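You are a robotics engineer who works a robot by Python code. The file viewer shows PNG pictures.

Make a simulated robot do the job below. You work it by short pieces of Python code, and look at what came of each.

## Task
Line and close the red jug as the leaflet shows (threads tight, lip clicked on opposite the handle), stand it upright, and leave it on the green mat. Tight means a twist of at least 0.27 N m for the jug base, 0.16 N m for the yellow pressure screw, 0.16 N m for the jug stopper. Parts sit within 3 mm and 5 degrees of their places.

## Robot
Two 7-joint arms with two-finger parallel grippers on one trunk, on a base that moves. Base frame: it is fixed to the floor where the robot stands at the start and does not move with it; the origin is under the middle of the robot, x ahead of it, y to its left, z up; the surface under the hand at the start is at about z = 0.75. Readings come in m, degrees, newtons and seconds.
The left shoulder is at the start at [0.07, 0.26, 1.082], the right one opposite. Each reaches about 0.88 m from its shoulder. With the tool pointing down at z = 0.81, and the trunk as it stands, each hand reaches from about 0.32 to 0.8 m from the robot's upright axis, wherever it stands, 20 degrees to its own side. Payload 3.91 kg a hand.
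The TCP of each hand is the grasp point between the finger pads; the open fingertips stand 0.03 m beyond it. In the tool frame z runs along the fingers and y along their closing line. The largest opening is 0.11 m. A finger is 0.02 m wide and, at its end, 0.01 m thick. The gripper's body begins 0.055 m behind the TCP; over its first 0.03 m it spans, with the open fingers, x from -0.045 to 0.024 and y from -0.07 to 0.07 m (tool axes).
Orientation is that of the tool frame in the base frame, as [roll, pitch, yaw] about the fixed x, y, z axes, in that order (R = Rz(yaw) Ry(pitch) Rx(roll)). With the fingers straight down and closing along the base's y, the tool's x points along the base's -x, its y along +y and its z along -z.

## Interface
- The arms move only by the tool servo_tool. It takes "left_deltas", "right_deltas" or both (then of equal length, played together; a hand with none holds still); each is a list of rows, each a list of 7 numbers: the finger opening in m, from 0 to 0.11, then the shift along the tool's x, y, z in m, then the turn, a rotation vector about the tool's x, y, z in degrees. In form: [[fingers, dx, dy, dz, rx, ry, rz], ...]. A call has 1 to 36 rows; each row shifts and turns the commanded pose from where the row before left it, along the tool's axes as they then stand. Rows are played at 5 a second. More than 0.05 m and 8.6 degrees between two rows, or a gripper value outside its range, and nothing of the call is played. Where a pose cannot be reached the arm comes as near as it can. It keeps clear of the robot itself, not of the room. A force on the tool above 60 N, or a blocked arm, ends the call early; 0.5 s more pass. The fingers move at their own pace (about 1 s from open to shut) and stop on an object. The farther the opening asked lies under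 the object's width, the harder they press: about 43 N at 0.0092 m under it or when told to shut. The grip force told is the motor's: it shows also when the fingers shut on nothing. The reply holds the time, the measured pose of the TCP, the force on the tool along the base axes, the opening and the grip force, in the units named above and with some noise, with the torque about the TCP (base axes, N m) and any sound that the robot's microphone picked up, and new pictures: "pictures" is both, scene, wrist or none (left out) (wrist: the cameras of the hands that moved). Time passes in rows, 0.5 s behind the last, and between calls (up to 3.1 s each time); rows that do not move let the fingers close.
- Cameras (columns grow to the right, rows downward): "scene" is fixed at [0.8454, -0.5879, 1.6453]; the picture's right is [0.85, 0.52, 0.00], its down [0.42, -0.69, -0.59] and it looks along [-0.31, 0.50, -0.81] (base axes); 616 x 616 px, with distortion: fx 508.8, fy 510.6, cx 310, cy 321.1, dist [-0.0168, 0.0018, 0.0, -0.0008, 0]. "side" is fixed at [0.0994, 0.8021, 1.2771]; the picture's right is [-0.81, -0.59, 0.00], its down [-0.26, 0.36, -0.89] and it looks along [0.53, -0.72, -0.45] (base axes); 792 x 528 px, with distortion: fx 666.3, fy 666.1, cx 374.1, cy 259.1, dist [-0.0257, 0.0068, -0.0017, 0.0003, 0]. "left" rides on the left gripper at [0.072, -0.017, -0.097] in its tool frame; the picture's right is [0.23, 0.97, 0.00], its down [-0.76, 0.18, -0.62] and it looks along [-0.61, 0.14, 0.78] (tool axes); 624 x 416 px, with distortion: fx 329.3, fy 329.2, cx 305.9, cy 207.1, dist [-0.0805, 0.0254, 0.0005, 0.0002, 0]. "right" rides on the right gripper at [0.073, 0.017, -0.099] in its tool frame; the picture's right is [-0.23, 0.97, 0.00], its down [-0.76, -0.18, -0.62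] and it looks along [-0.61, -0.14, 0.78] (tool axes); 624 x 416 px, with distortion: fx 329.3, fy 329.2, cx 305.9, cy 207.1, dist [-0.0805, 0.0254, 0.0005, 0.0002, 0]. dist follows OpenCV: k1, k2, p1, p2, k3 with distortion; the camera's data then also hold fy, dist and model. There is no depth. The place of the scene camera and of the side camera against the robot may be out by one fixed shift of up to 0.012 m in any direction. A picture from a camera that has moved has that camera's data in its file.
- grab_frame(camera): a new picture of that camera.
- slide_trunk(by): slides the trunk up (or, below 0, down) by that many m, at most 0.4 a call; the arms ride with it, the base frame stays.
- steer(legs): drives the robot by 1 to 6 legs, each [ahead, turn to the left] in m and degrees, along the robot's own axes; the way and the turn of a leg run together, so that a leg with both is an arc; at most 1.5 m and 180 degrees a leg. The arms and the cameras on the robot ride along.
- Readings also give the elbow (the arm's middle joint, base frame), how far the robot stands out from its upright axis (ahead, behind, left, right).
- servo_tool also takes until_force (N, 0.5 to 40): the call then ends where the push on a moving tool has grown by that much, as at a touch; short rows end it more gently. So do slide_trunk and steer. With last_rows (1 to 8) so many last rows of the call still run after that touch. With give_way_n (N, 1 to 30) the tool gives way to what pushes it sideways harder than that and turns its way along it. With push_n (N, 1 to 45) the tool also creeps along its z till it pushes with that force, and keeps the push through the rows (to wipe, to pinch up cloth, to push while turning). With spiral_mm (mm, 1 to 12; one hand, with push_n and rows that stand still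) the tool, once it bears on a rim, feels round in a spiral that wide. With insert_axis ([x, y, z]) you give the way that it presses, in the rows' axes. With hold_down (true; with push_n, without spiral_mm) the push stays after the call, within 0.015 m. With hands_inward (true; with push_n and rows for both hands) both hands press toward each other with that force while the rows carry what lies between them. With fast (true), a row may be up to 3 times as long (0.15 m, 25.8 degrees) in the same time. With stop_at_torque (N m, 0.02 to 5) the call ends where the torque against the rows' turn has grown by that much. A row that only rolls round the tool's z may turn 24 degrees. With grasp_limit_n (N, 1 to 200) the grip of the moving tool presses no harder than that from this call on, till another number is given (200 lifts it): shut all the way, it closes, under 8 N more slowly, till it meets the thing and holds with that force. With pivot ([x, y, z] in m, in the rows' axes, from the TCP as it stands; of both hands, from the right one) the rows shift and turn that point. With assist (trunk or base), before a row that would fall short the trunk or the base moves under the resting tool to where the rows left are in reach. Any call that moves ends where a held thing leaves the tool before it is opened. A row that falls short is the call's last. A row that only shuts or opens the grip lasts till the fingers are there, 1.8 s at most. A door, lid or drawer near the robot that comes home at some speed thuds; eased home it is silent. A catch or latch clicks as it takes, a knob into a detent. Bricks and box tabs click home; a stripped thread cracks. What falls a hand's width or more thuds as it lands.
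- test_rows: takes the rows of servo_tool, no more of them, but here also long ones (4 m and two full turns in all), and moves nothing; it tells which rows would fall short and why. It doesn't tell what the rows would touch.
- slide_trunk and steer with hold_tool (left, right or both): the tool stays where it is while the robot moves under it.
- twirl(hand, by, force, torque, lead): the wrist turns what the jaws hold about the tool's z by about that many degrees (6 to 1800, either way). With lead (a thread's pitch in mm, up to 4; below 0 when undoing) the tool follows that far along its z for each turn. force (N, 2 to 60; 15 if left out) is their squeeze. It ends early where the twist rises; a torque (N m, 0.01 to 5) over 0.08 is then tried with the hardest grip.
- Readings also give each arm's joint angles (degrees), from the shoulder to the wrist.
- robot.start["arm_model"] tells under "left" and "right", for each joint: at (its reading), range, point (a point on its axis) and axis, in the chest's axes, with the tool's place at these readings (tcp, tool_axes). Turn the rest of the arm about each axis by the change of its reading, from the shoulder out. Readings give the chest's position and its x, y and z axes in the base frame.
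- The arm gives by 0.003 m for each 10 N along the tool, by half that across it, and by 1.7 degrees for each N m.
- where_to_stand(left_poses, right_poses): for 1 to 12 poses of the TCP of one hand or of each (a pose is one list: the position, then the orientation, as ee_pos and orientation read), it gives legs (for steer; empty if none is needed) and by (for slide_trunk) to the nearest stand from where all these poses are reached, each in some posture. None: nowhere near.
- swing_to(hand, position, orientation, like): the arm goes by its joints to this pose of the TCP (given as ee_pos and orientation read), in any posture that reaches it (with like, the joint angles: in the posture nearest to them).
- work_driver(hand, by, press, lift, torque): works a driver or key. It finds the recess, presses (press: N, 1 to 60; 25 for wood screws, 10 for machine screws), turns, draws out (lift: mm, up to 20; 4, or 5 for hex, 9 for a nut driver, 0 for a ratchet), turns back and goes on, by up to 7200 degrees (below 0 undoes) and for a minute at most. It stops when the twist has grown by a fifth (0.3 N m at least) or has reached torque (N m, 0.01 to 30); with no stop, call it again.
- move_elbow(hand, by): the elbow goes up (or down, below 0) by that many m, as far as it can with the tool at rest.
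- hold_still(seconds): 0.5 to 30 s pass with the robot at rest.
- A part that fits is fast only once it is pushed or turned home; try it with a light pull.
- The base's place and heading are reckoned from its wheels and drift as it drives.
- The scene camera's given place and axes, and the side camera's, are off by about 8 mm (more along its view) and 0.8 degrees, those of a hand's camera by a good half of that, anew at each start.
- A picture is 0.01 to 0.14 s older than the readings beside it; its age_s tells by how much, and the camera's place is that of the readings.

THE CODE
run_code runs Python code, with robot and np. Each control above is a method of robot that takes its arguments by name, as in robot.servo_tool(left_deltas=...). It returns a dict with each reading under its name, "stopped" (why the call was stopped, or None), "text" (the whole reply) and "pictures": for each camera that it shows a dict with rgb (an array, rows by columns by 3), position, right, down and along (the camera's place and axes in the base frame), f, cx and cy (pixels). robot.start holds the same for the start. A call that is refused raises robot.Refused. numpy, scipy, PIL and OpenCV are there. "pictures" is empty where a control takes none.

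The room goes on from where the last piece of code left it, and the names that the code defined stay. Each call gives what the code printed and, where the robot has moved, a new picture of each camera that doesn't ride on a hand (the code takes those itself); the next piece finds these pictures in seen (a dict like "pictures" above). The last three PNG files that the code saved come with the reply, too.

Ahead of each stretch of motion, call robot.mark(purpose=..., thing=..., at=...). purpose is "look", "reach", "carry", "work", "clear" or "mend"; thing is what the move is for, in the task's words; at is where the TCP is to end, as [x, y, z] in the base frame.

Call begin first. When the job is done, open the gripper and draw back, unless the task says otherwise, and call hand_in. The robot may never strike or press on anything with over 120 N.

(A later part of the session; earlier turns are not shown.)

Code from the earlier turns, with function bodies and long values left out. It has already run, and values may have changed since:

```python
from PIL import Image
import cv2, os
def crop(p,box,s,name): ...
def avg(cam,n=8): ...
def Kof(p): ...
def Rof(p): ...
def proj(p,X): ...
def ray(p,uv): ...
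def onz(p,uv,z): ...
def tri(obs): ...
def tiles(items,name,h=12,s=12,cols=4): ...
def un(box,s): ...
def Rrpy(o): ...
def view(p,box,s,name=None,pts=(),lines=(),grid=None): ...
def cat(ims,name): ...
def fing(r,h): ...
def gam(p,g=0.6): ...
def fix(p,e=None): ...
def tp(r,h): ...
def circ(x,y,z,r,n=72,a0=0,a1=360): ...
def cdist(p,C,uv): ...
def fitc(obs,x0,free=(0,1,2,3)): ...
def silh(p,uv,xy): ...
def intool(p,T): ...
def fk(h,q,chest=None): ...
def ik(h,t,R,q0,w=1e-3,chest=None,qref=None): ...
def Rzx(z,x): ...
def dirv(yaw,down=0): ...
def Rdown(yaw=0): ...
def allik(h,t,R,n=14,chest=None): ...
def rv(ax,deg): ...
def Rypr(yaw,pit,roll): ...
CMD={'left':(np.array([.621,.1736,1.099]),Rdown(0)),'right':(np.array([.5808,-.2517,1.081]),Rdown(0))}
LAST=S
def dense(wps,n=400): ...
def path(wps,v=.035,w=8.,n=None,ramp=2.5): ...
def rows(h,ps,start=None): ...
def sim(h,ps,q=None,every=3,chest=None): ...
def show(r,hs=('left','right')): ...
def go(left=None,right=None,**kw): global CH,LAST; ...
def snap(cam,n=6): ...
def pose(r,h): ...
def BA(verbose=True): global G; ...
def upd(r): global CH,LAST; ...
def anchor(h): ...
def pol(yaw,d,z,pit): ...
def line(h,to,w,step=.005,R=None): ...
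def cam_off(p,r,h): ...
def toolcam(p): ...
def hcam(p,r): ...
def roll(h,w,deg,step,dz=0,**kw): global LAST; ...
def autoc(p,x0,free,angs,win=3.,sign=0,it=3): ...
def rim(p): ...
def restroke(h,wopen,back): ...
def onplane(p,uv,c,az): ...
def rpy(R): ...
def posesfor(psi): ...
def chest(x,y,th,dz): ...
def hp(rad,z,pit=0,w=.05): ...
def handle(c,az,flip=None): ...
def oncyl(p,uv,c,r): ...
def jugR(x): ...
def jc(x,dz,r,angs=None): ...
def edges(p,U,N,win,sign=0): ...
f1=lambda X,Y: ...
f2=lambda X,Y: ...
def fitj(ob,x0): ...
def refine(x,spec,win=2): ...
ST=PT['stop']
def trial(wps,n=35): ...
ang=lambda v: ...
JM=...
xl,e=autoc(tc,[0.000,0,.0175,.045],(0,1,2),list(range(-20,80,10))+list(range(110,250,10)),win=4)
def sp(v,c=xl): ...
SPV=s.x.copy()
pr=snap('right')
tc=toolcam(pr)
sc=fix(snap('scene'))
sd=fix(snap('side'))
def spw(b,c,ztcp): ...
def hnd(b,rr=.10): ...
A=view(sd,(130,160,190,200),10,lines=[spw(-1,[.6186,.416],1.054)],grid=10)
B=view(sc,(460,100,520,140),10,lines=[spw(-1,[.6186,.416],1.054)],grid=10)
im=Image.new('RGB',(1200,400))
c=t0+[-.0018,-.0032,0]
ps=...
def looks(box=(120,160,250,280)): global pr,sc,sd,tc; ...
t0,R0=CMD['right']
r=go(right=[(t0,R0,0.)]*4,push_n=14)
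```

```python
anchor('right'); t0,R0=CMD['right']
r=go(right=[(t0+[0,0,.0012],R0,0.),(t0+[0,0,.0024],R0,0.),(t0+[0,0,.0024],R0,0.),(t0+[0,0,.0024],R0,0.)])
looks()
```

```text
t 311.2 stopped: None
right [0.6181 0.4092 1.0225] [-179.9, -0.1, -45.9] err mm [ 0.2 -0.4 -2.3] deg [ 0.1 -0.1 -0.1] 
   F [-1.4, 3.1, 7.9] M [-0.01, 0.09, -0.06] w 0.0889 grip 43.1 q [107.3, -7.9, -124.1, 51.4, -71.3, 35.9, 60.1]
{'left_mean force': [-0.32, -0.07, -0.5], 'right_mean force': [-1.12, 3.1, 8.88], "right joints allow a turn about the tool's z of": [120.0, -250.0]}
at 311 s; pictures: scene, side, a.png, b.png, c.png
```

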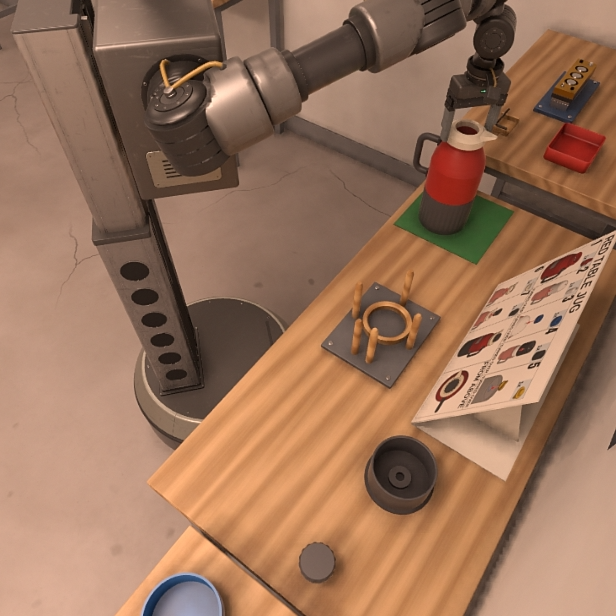

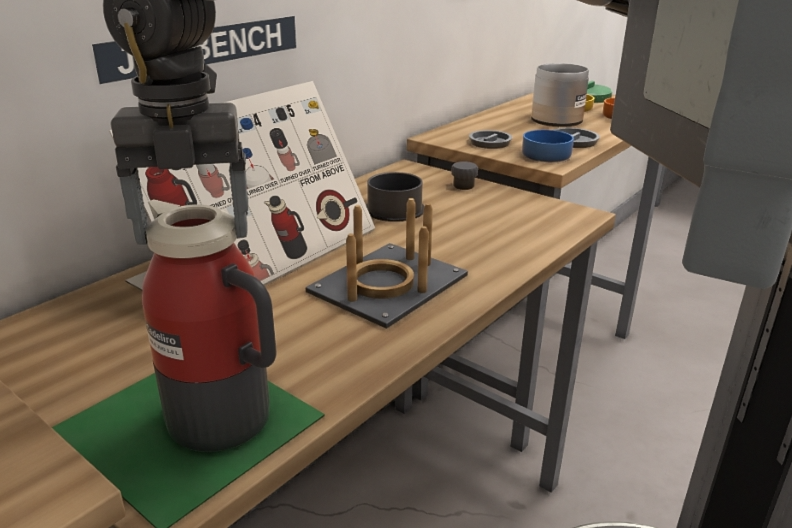

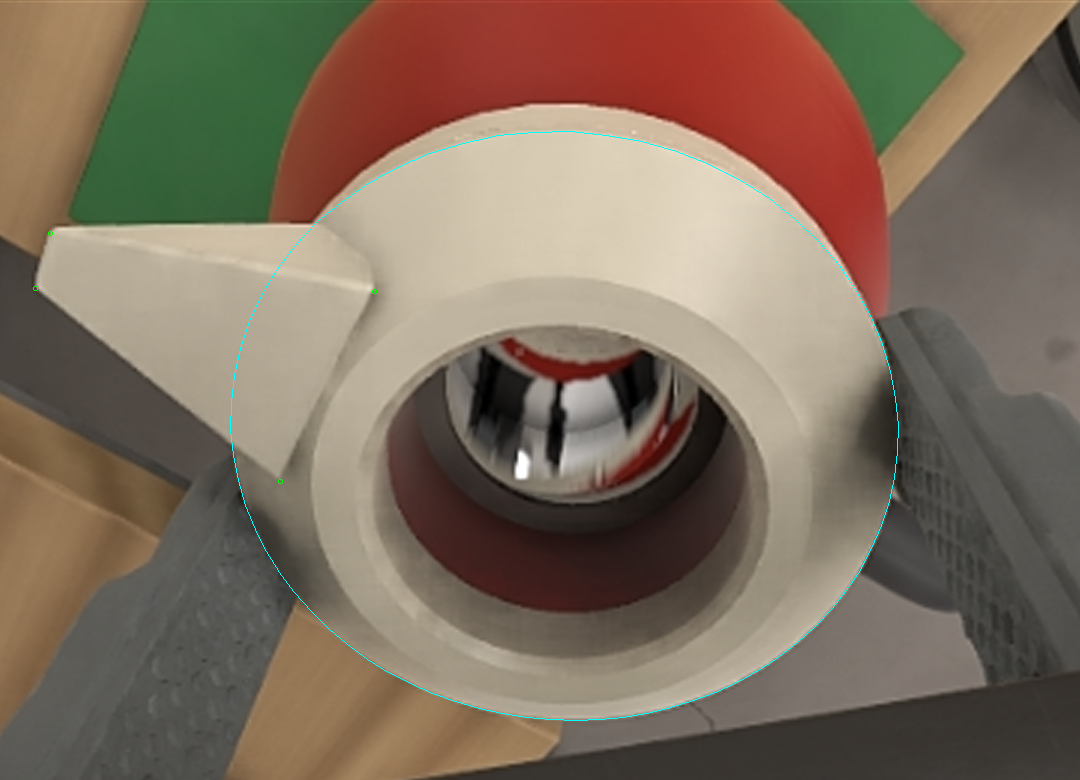

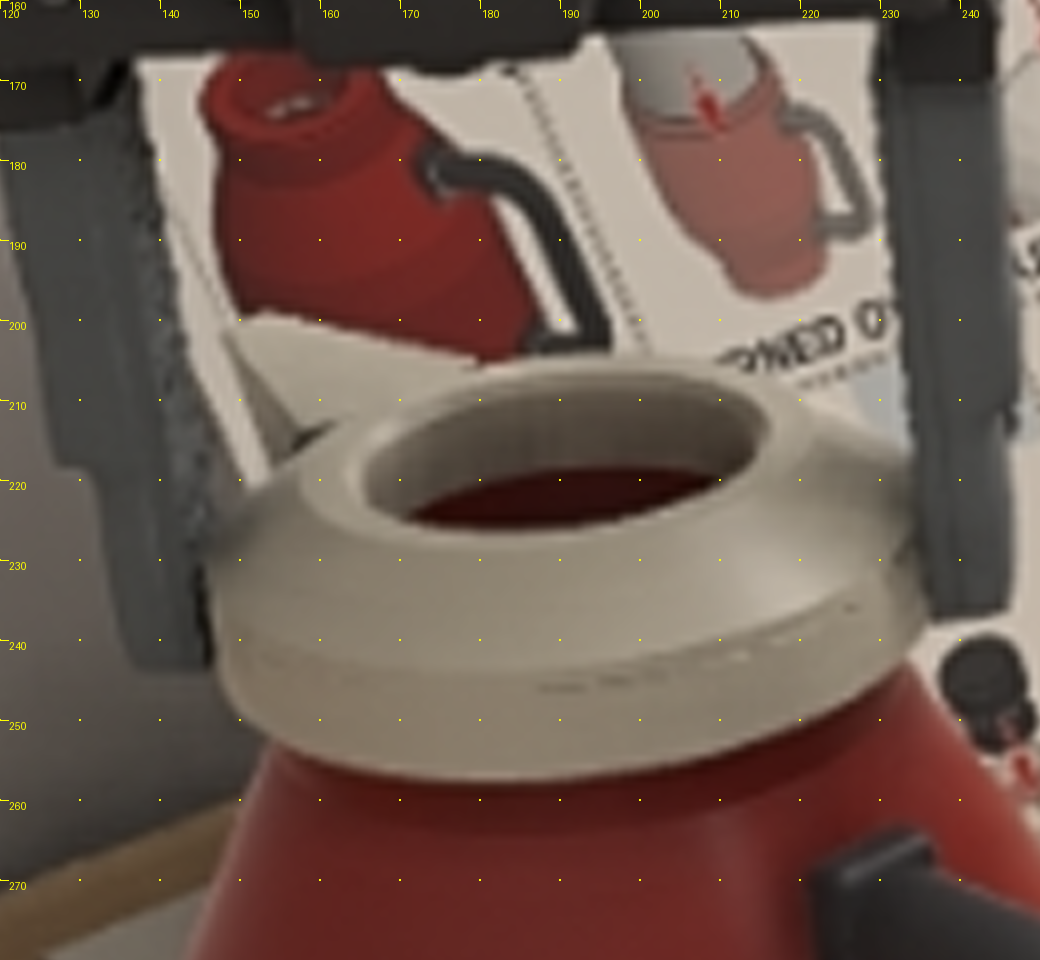

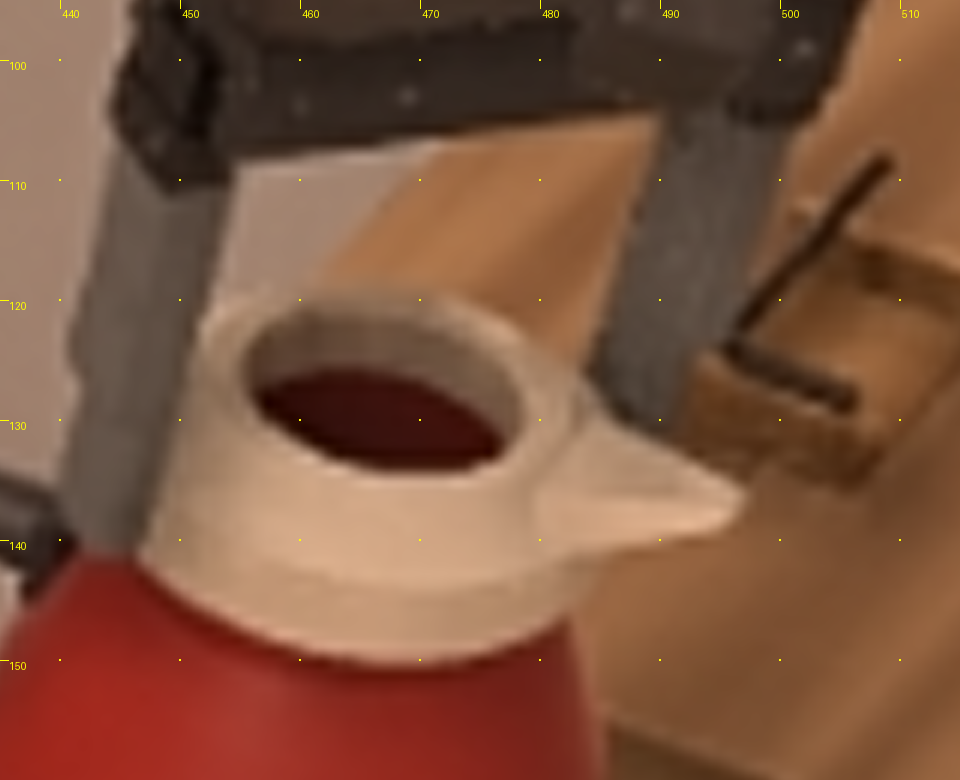

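```python
t0,R0=CMD['right']; d=np.array([-.0002,.0005,.0048])
r=go(right=[(t0+d*.5,R0,0.),(t0+d,R0,0.),(t0+d,R0,0.),(t0+d,R0,0.)])
sd0=sd; pr0=pr
looks()
print(np.abs(sd['rgb'].astype(float)-sd0['rgb'])[200:270,140:240].mean())
```

```text
t 312.1 stopped: None
right [0.6199 0.4087 1.024 ] [180.0, -0.1, -45.8] err mm [ 2.2 -1.4 -5.6] deg [0. 0. 0.] 
   F [-0.3, 1.6, -1.4] M [0.09, 0.07, 0.03] w 0.0889 grip 43.1 q [107.4, -7.9, -124.0, 51.5, -71.4, 35.9, 60.1]
{'left_mean force': [0.23, -0.7, -0.16], 'right_mean force': [-1.24, 1.44, -0.81], "right joints allow a turn about the tool's z of": [120.0, -250.0]}
2.542666666666667
at 312 s; pictures: scene, side, a.png, b.png, c.png
```

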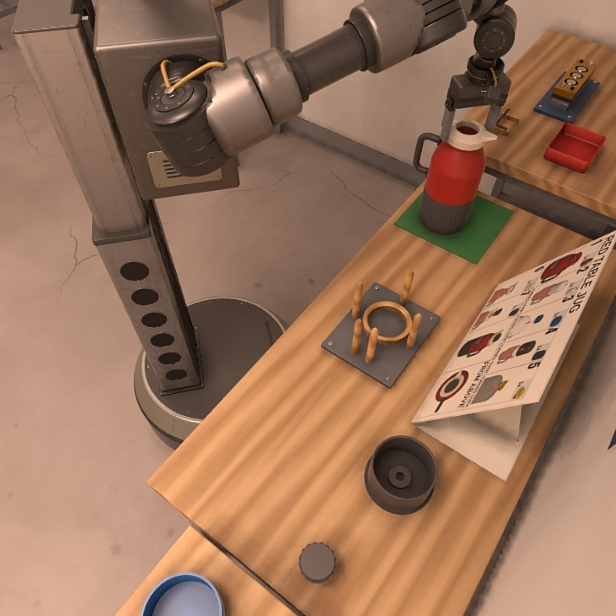

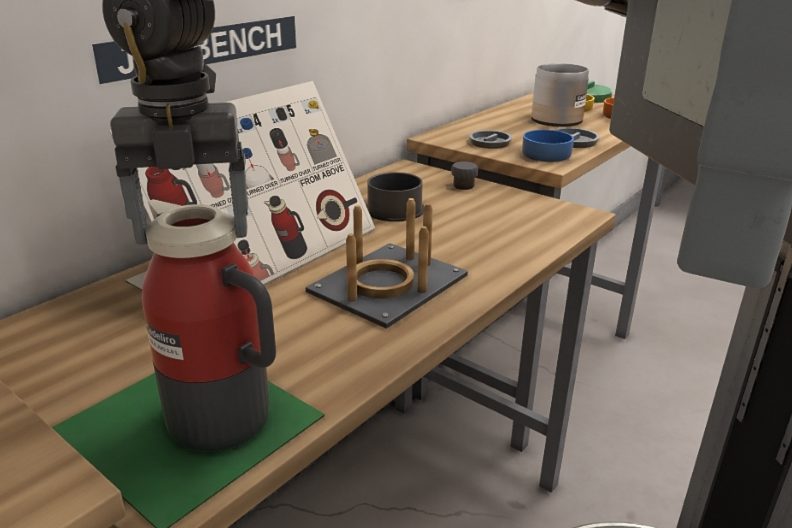

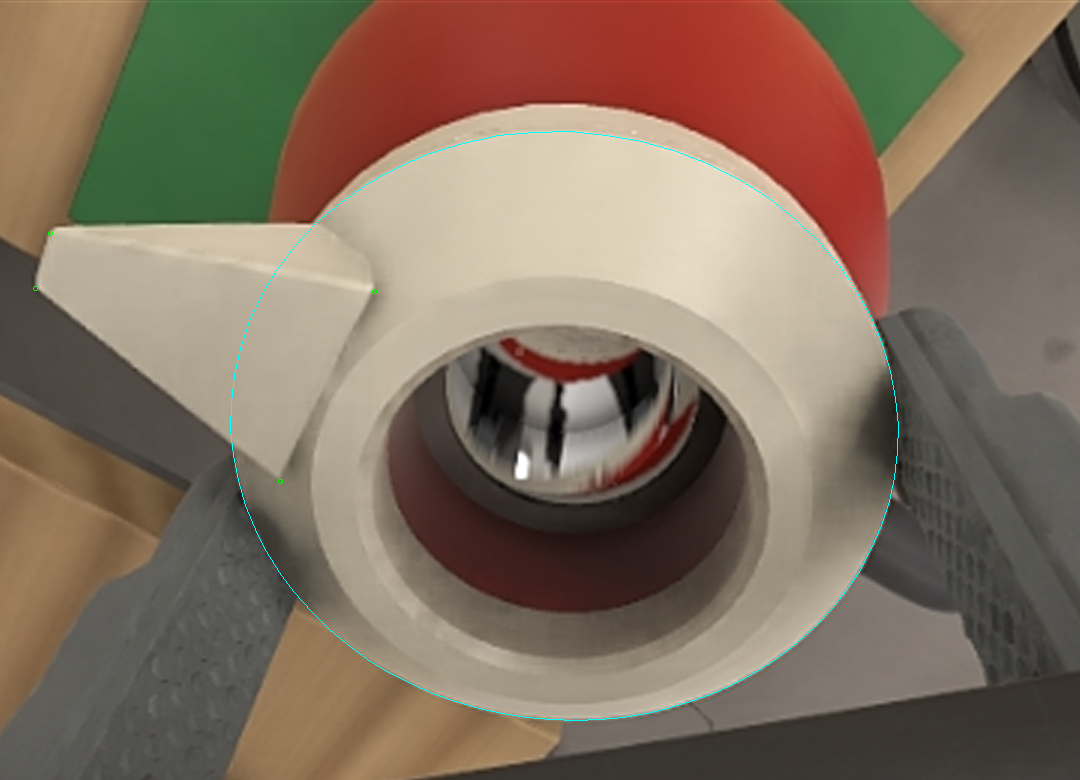

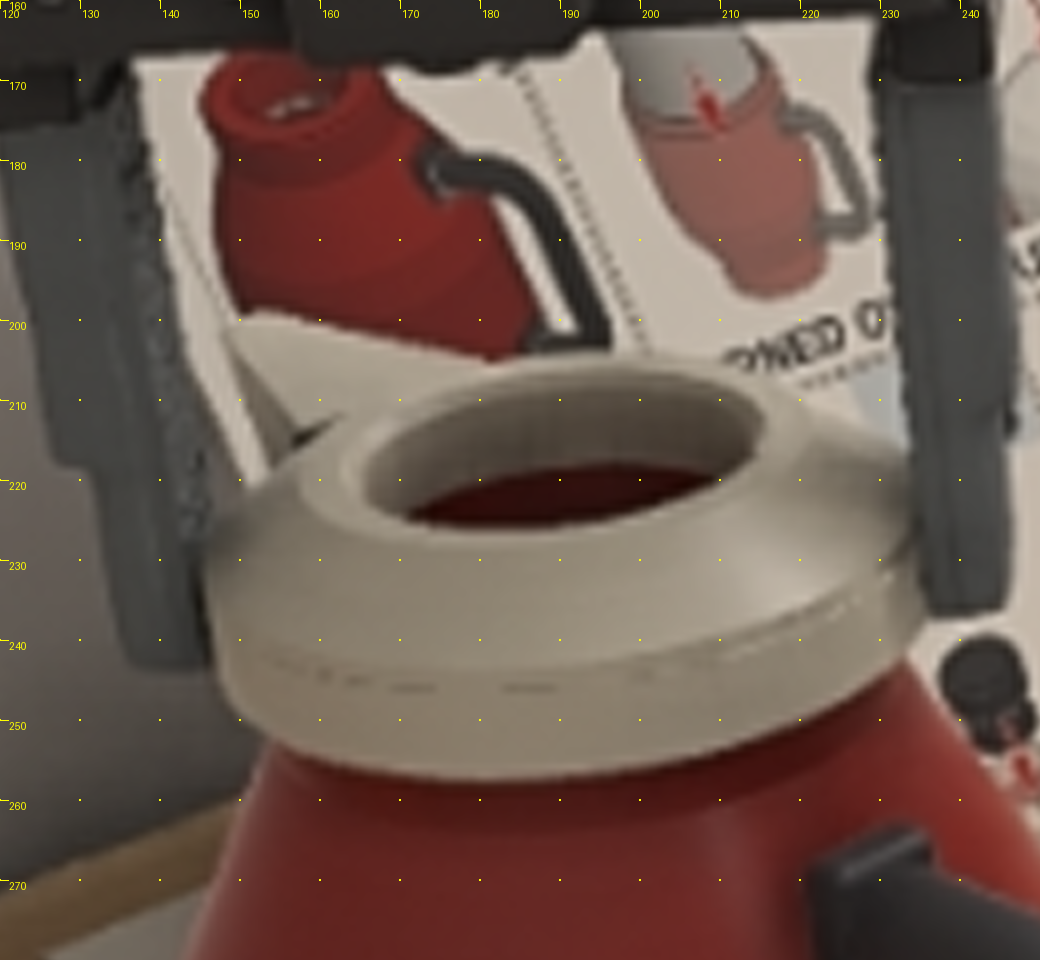

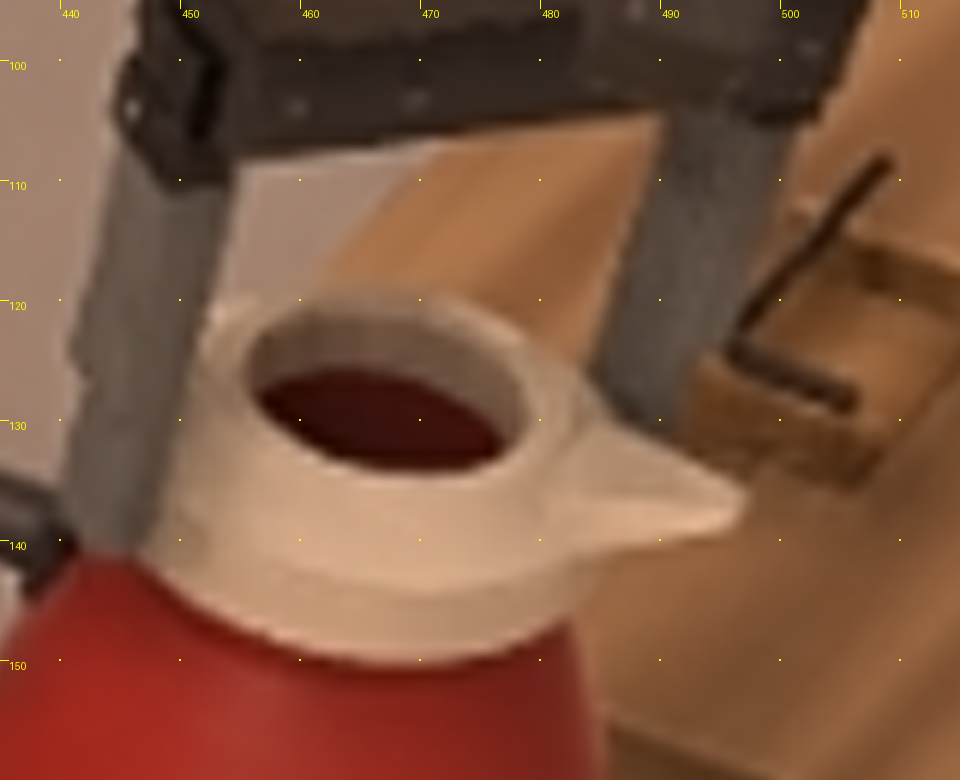

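```python
t0,R0=CMD['right']; d=np.array([-.0001,.0003,.0018])
r=go(right=[(t0+d,R0,0.)]*3)
sd1=fix(snap('side'))
A=view(sd0,(120,180,280,300),4); B=view(sd1,(120,180,280,300),4); im=Image.new('RGB',(1280,480)); im.paste(A,(0,0)); im.paste(B,(640,0)); im.save('a.png')
for box in((205,258,150,230),(320,400,145,250)):
    g=lambda p:p['rgb'][box[0]:box[1],box[2]:box[3]].astype(np.float32).mean(2)
    print(cv2.findTransformECC(g(sd0),g(sd1),np.eye(2,3,dtype=np.float32),cv2.MOTION_TRANSLATION)[1][:,2])
```

```text
t 312.8 stopped: None
right [0.6189 0.4099 1.0226] [179.9, -0.2, -45.8] err mm [ 1.3 -0.5 -8.8] deg [-0.1  0.  -0. ] 
   F [-0.7, 0.4, -5.3] M [0.0, 0.03, 0.0] w 0.0889 grip 43.2 q [107.4, -8.2, -124.3, 51.0, -71.5, 36.3, 59.8]
{'left_mean force': [-0.17, 0.0, -0.01], 'right_mean force': [-0.5, 0.16, -4.95], "right joints allow a turn about the tool's z of": [120.0, -250.0]}
[-0.8275  0.0005]
[-0.2992  0.0986]
at 313 s; pictures: scene, side, a.png
```

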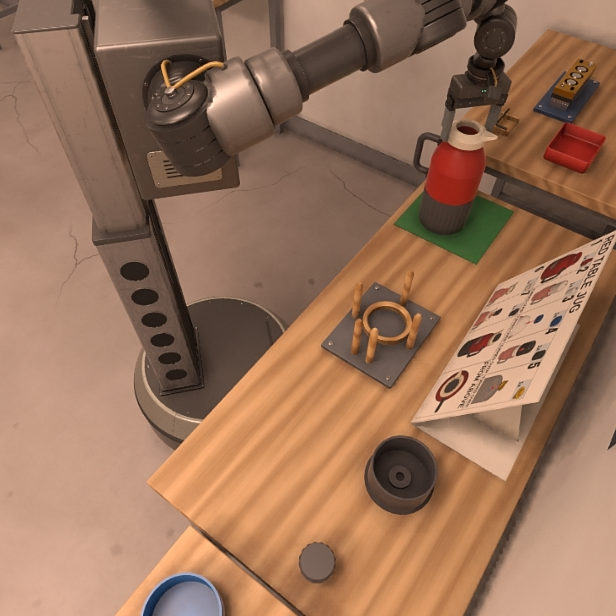

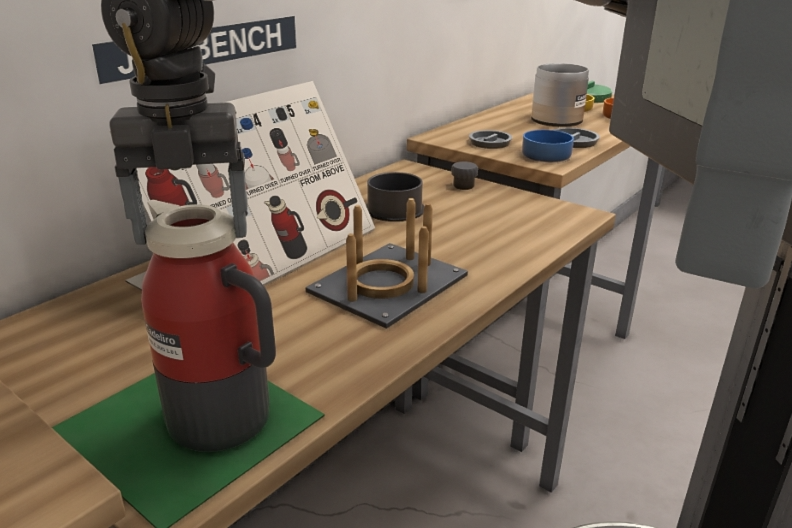

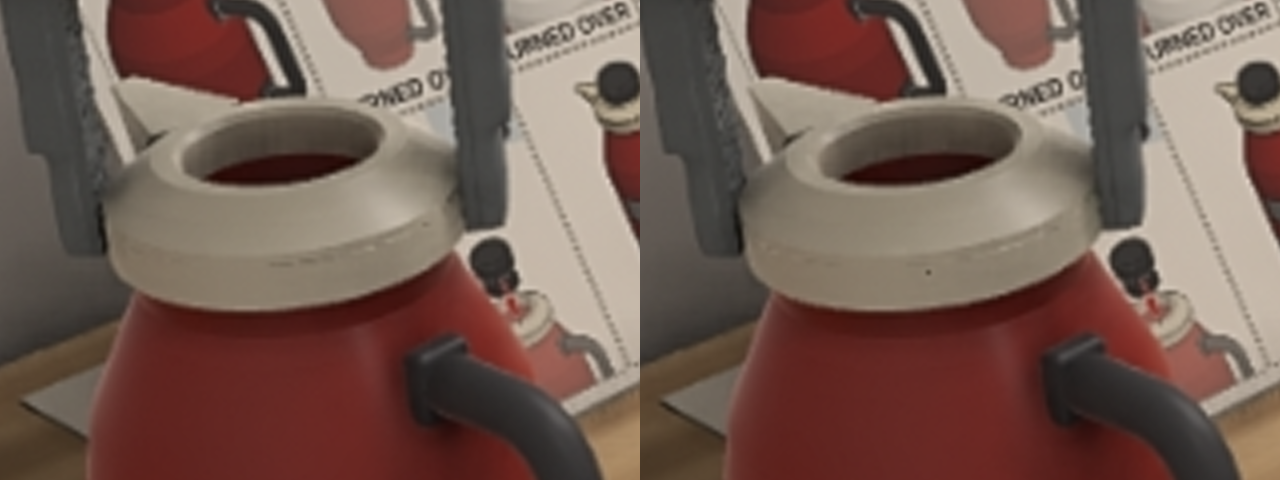

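```python
JAX=np.array([.6174,.4068])  # jug axis in CMD terms
CMD['right']=(np.array([.6174,.4068,1.025]),Rdown(134))
t0=CMD['right'][0]
wps=[[*t0,134,90,0,.103],[t0[0],t0[1]-.002,1.068,134,90,0,.103],[.632,.31,1.078,142,90,0,.1],[.665,.14,1.04,160,90,0,.09],[.69,-.06,.97,183,90,0,.085],[.715,-.22,.915,203,90,0,.085],[.75,-.38,.88,221,90,0,.085],[.7645,-.4535,.852,228,90,0,.085]]
ps=path(wps,v=.04,w=7.5)
print(len(ps),robot.test_rows(right_deltas=rows('right',ps))['text'])
print(np.round([p[0] for p in ps],3)); sim('right',ps)
view(sd1,(430,145,500,205),14,'a.png',lines=[circ(ST[0],ST[1],.799,.028),circ(ST[0],ST[1],.775,.028),circ(ST[0],ST[1],.751,.0227)])
view(sc,(285,530,350,595),14,'b.png',lines=[circ(ST[0],ST[1],.799,.028),circ(ST[0],ST[1],.775,.028)])
```

```text
27 right hand would fall short: row 18, 19, 20, 21, 22, 23, 24, 25, 26, 27 (row 18: joint 3, 5 at its end (1 is at the shoulder); short by 0.011 m and 1.0 degrees; another posture of the arm reaches the last pose; with assist the robot looks for a place from which the rows are in reach)
[[ 0.617  0.407  1.033]
 [ 0.617  0.406  1.056]
 [ 0.621  0.38   1.074]
 [ 0.627  0.342  1.077]
 [ 0.633  0.304  1.078]
 [ 0.64   0.266  1.074]
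 [ 0.648  0.229  1.066]
 [ 0.656  0.193  1.056]
 [ 0.662  0.156  1.045]
 [ 0.668  0.119  1.034]
 [ 0.673  0.083  1.022]
 [ 0.677  0.047  1.009]
 [ 0.681  0.011  0.996]
 [ 0.685 -0.025  0.982]
 [ 0.69  -0.061  0.97 ]
 [ 0.695 -0.097  0.957]
 [ 0.701 -0.133  0.943]
 [ 0.706 -0.169  0.931]
 [ 0.712 -0.206  0.919]
 [ 0.719 -0.242  0.909]
 [ 0.727 -0.279  0.902]
 [ 0.736 -0.316  0.895]
 [ 0.744 -0.353  0.887]
 [ 0.752 -0.39   0.877]
 [ 0.759 -0.425  0.864]
 [ 0.763 -0.447  0.855]
 [ 0.764 -0.454  0.852]]
0 [0.617 0.407 1.033] [ 109.   -7. -123.   53.  -72.   36.   61.] 0.0 0.0 [0.56 0.16 1.33 0.57 0.4  1.29]
3 [0.627 0.342 1.077] [ 116.    6. -117.   75.  -73.   31.   62.] 0.0 0.0 [0.62 0.1  1.37 0.59 0.33 1.33]
6 [0.648 0.229 1.066] [ 119.   24. -116.  101.  -71.   23.   59.] 0.0 0.0 [ 0.68 -0.01  1.38  0.62  0.21  1.33]
9 [0.668 0.119 1.034] [ 121.   40. -121.  118.  -71.   16.   46.] 0.0 0.0 [ 0.71 -0.11  1.36  0.65  0.11  1.3 ]
12 [0.681 0.011 0.996] [ 122.   57. -126.  129.  -73.    8.   27.] 0.0 0.0 [ 0.72 -0.21  1.33  0.67  0.01  1.26]
15 [ 0.695 -0.097  0.957] [ 125.   77. -132.  131.  -79.    1.   -2.] 0.0 0.0 [ 0.68 -0.33  1.27  0.69 -0.1   1.22]
18 [ 0.712 -0.206  0.919] [ 50.  97. -64. 123. -76.  -4. -40.] 0.0 0.0 [ 0.62 -0.41  1.24  0.72 -0.21  1.19]
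21 [ 0.736 -0.316  0.895] [ 46. 107. -77. 110. -58.   2. -75.] 0.0 0.0 [ 0.58 -0.44  1.28  0.73 -0.32  1.16]
24 [ 0.759 -0.425  0.864] [  42.  107.  -89.   90.  -45.   13. -103.] 0.0 0.0 [ 0.58 -0.44  1.28  0.75 -0.41  1.13]
26 [ 0.764 -0.454  0.852] [  41.  106.  -93.   84.  -41.   17. -109.] 0.0 0.0 [ 0.58 -0.44  1.28  0.75 -0.43  1.12]
at 313 s; pictures: scene, side, a.png, b.png
```

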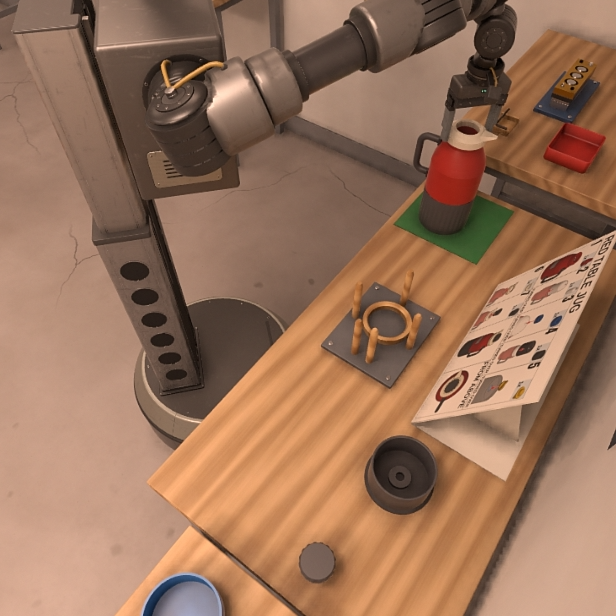

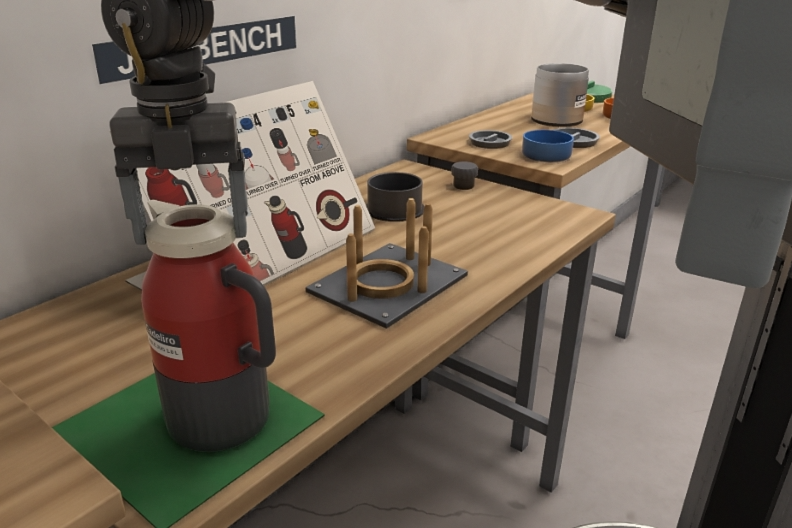

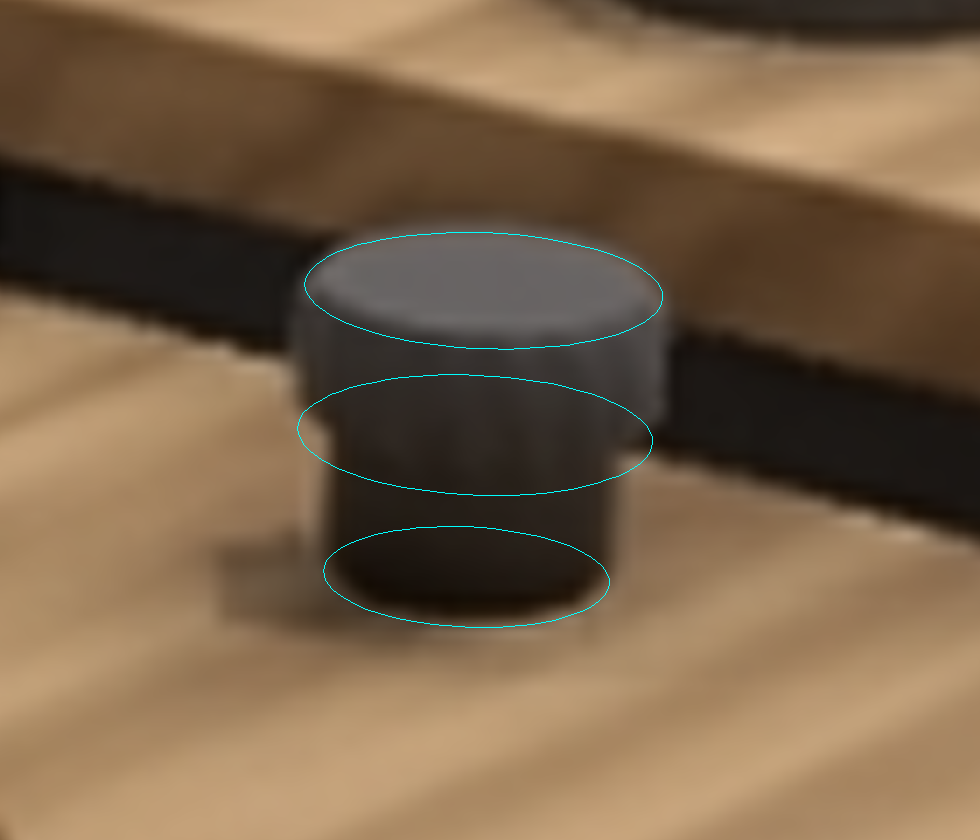

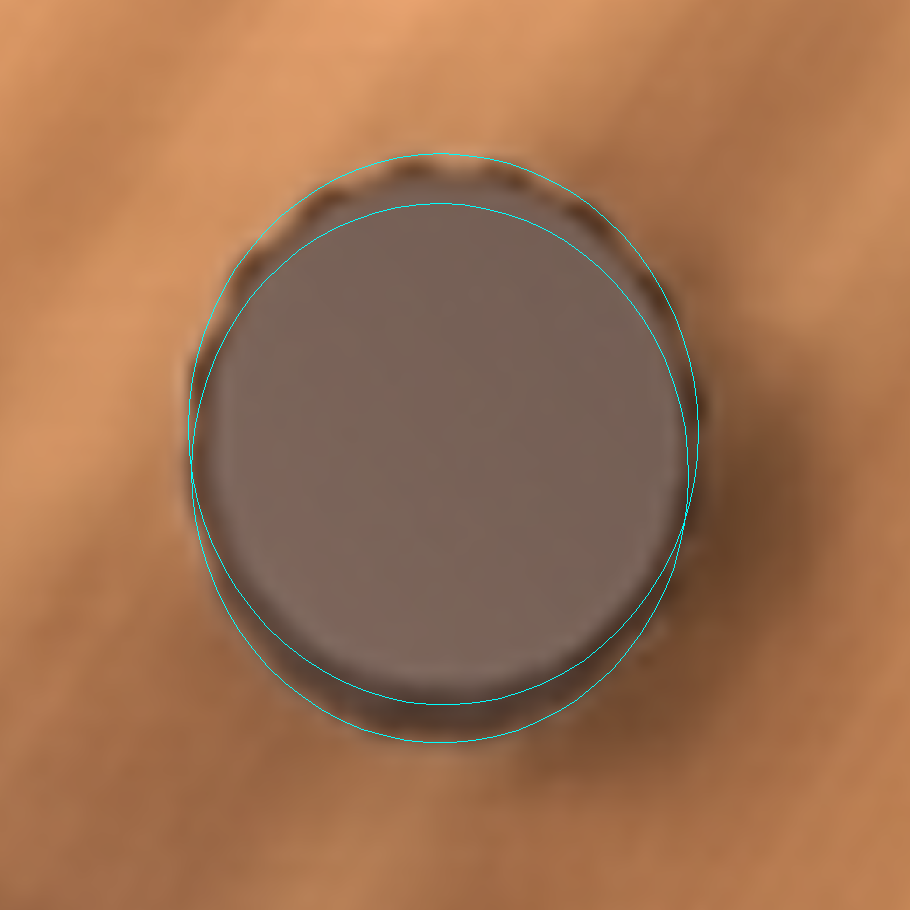

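```python
def mk(a,b,c):
    return [[*t0,134,90,0,.103],[t0[0],t0[1]-.002,1.068,134,90,0,.103],[.632,.31,1.075,142,90,0,.1],[.67,.14,1.02,160,90,0,.09],[*a,183,90,0,.085],[*b,198,90,0,.085],[*c,215,90,0,.085],[.7645,-.4535,.852,228,90,0,.085]]
VAR=[((.70,-.06,.945),(.69,-.18,.885),(.715,-.33,.865)),((.70,-.06,.945),(.71,-.18,.89),(.735,-.33,.87)),((.69,-.06,.945),(.68,-.19,.875),(.70,-.33,.858)),((.72,-.06,.95),(.74,-.19,.90),(.755,-.33,.875))]
for v in VAR:
    ps=path(mk(*v),v=.04,w=7.5); print(v,len(ps),robot.test_rows(right_deltas=rows('right',ps))['text'][:200])
```

```text
((0.7, -0.06, 0.945), (0.69, -0.18, 0.885), (0.715, -0.33, 0.865)) 27 every row is in reach
((0.7, -0.06, 0.945), (0.71, -0.18, 0.89), (0.735, -0.33, 0.87)) 27 every row is in reach
((0.69, -0.06, 0.945), (0.68, -0.19, 0.875), (0.7, -0.33, 0.858)) 27 every row is in reach
((0.72, -0.06, 0.95), (0.74, -0.19, 0.9), (0.755, -0.33, 0.875)) 27 every row is in reach
at 313 s; pictures: scene, side
```

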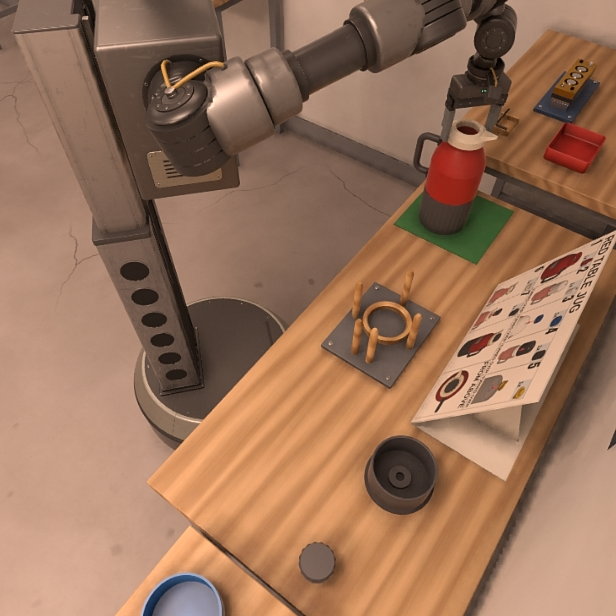

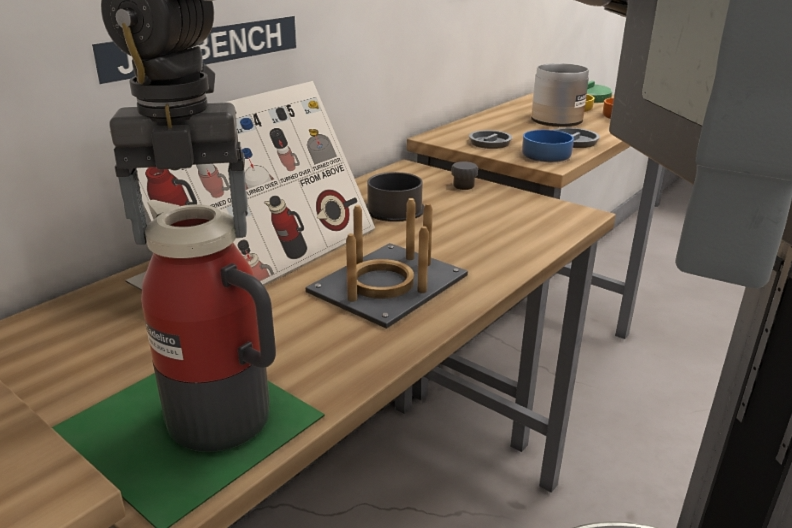

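```python
robot.mark(purpose='clear',thing='lip',at=[t0[0],t0[1],1.068])
R0=CMD['right'][1]
r=go(right=[(t0,R0,.103)])
assert r['right_width']>.099
ps=path(mk(*VAR[1]),v=.04,w=7.5); t=robot.test_rows(right_deltas=rows('right',ps))['text']; print(t); assert t.startswith('every')
robot.mark(purpose='reach',thing='jug stopper',at=[.7645,-.4535,.809])
r=go(right=ps)
pr=snap('right'); tc=toolcam(pr); prc=hcam(pr,r); sc=fix(snap('scene')); sd=fix(snap('side'))
view(tc,(100,0,460,260),3.4,'a.png',lines=[circ(0,0,.052,.028)],grid=20)
view(sd,(110,170,310,460),3.5,'b.png',lines=[spw(-1,JM,1.0232),hnd(178.7)])
```

```text
t 314.3 stopped: None
right [0.6182 0.4087 1.0235] [179.9, -0.2, -45.9] err mm [ 0.8  1.9 -1.5] deg [-0.2 -0.1  0.1] 
   F [-0.5, 0.8, -0.2] M [0.02, 0.03, 0.03] w 0.103 grip 0.0 q [107.3, -8.4, -124.4, 50.7, -71.6, 36.3, 59.8]
{'left_mean force': [0.07, -0.09, -0.1], 'right_mean force': [0.23, -0.24, 0.17], "right joints allow a turn about the tool's z of": [120.0, -250.0]}
every row is in reach
t 320.2 stopped: None
right [ 0.7664 -0.4532  0.853 ] [-179.7, 0.2, 47.8] err mm [1.9 0.3 1. ] deg [ 0.1  0.4 -0.2] 
   F [0.4, 0.1, 0.7] M [0.0, 0.03, -0.03] w 0.0865 grip 0.1 q [85.0, 107.6, -112.6, 79.2, -63.5, 6.6, -120.7]
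{"right joints allow a turn about the tool's z of": [300.0, -60.0]}
at 320 s; pictures: scene, side, a.png, b.png
```

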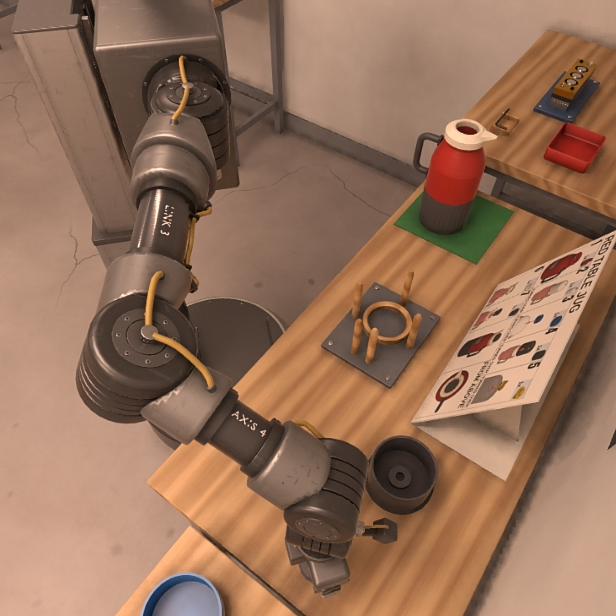

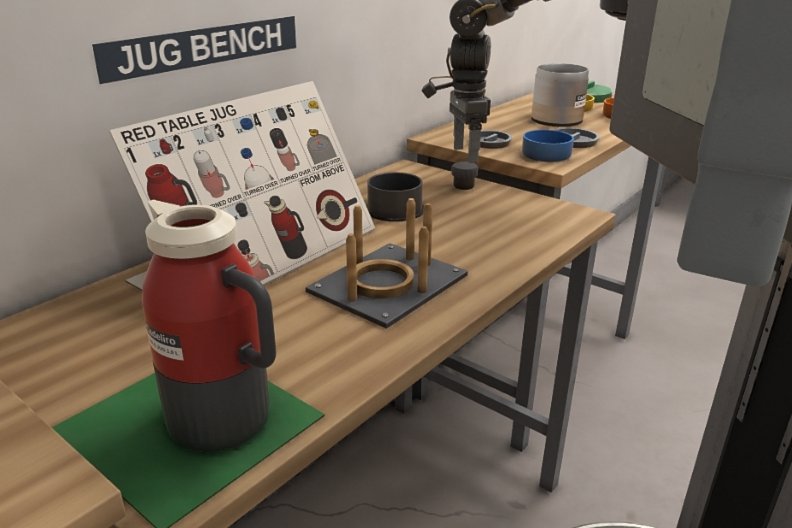

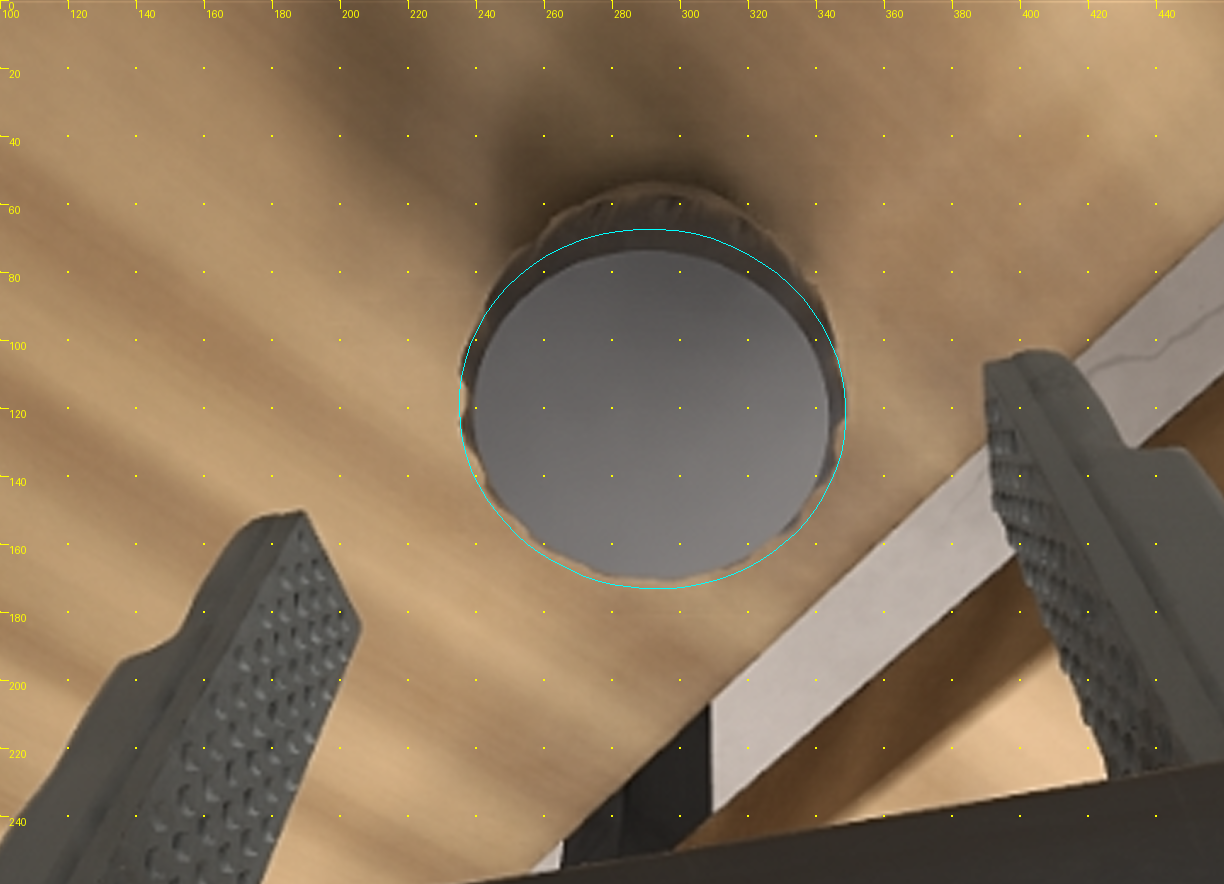

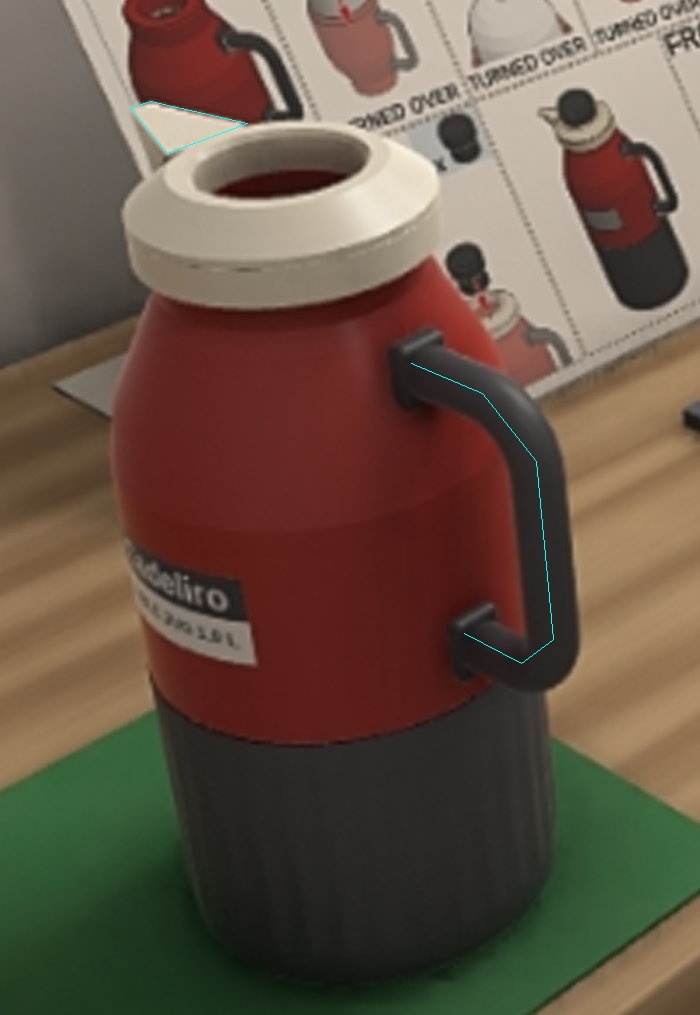

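```python
xs,e=autoc(tc,[-.001,0,.052,.0256],(0,1,3),list(range(-90,91,10))+[170,185,200,215],win=2.5); print(xs,e)
prA=prc; tcA=tc; xsA=xs.copy(); zA=pose(LAST,'right')[0][2]
t0,R0=CMD['right']; G=t0+R0@np.array([xs[0],xs[1],0]); G[2]=.809
ps=path([[*t0,228,90,0,.085],[G[0],G[1],.835,228,90,0,.08],[*G,228,90,0,.072]],v=.012)
t=robot.test_rows(right_deltas=rows('right',ps))['text']; print(t); assert t.startswith('every')
r=go(right=ps)
pr=snap('right'); tc=toolcam(pr)
xs2,e=autoc(tc,[0,0,.009,xs[3]],(0,1,2),list(range(-90,91,10))+[170,185,200,215],win=4); print(xs2,e)
view(tc,(150,40,430,280),4,'a.png',lines=[circ(*xs2),circ(xs2[0],xs2[1],xs2[2]+.024,.028),circ(xs2[0],xs2[1],xs2[2]+.049,.0227)],grid=20)
```

```text
[-0.0006 -0.0005  0.052   0.0259] 0.39
every row is in reach
t 321.9 stopped: None
right [ 0.7648 -0.4521  0.8086] [-179.9, -0.2, 47.8] err mm [ 1.   1.5 -0.4] deg [ 0.2 -0.1 -0.2] 
   F [0.6, -0.5, -0.3] M [-0.01, -0.01, -0.01] w 0.0716 grip 0.0 q [85.7, 104.2, -124.7, 77.0, -52.0, 9.4, -117.9]
{"right joints allow a turn about the tool's z of": [310.0, -60.0]}
[0.0002 0.0004 0.0099 0.0259] 0.16
at 322 s; pictures: scene, side, a.png
```

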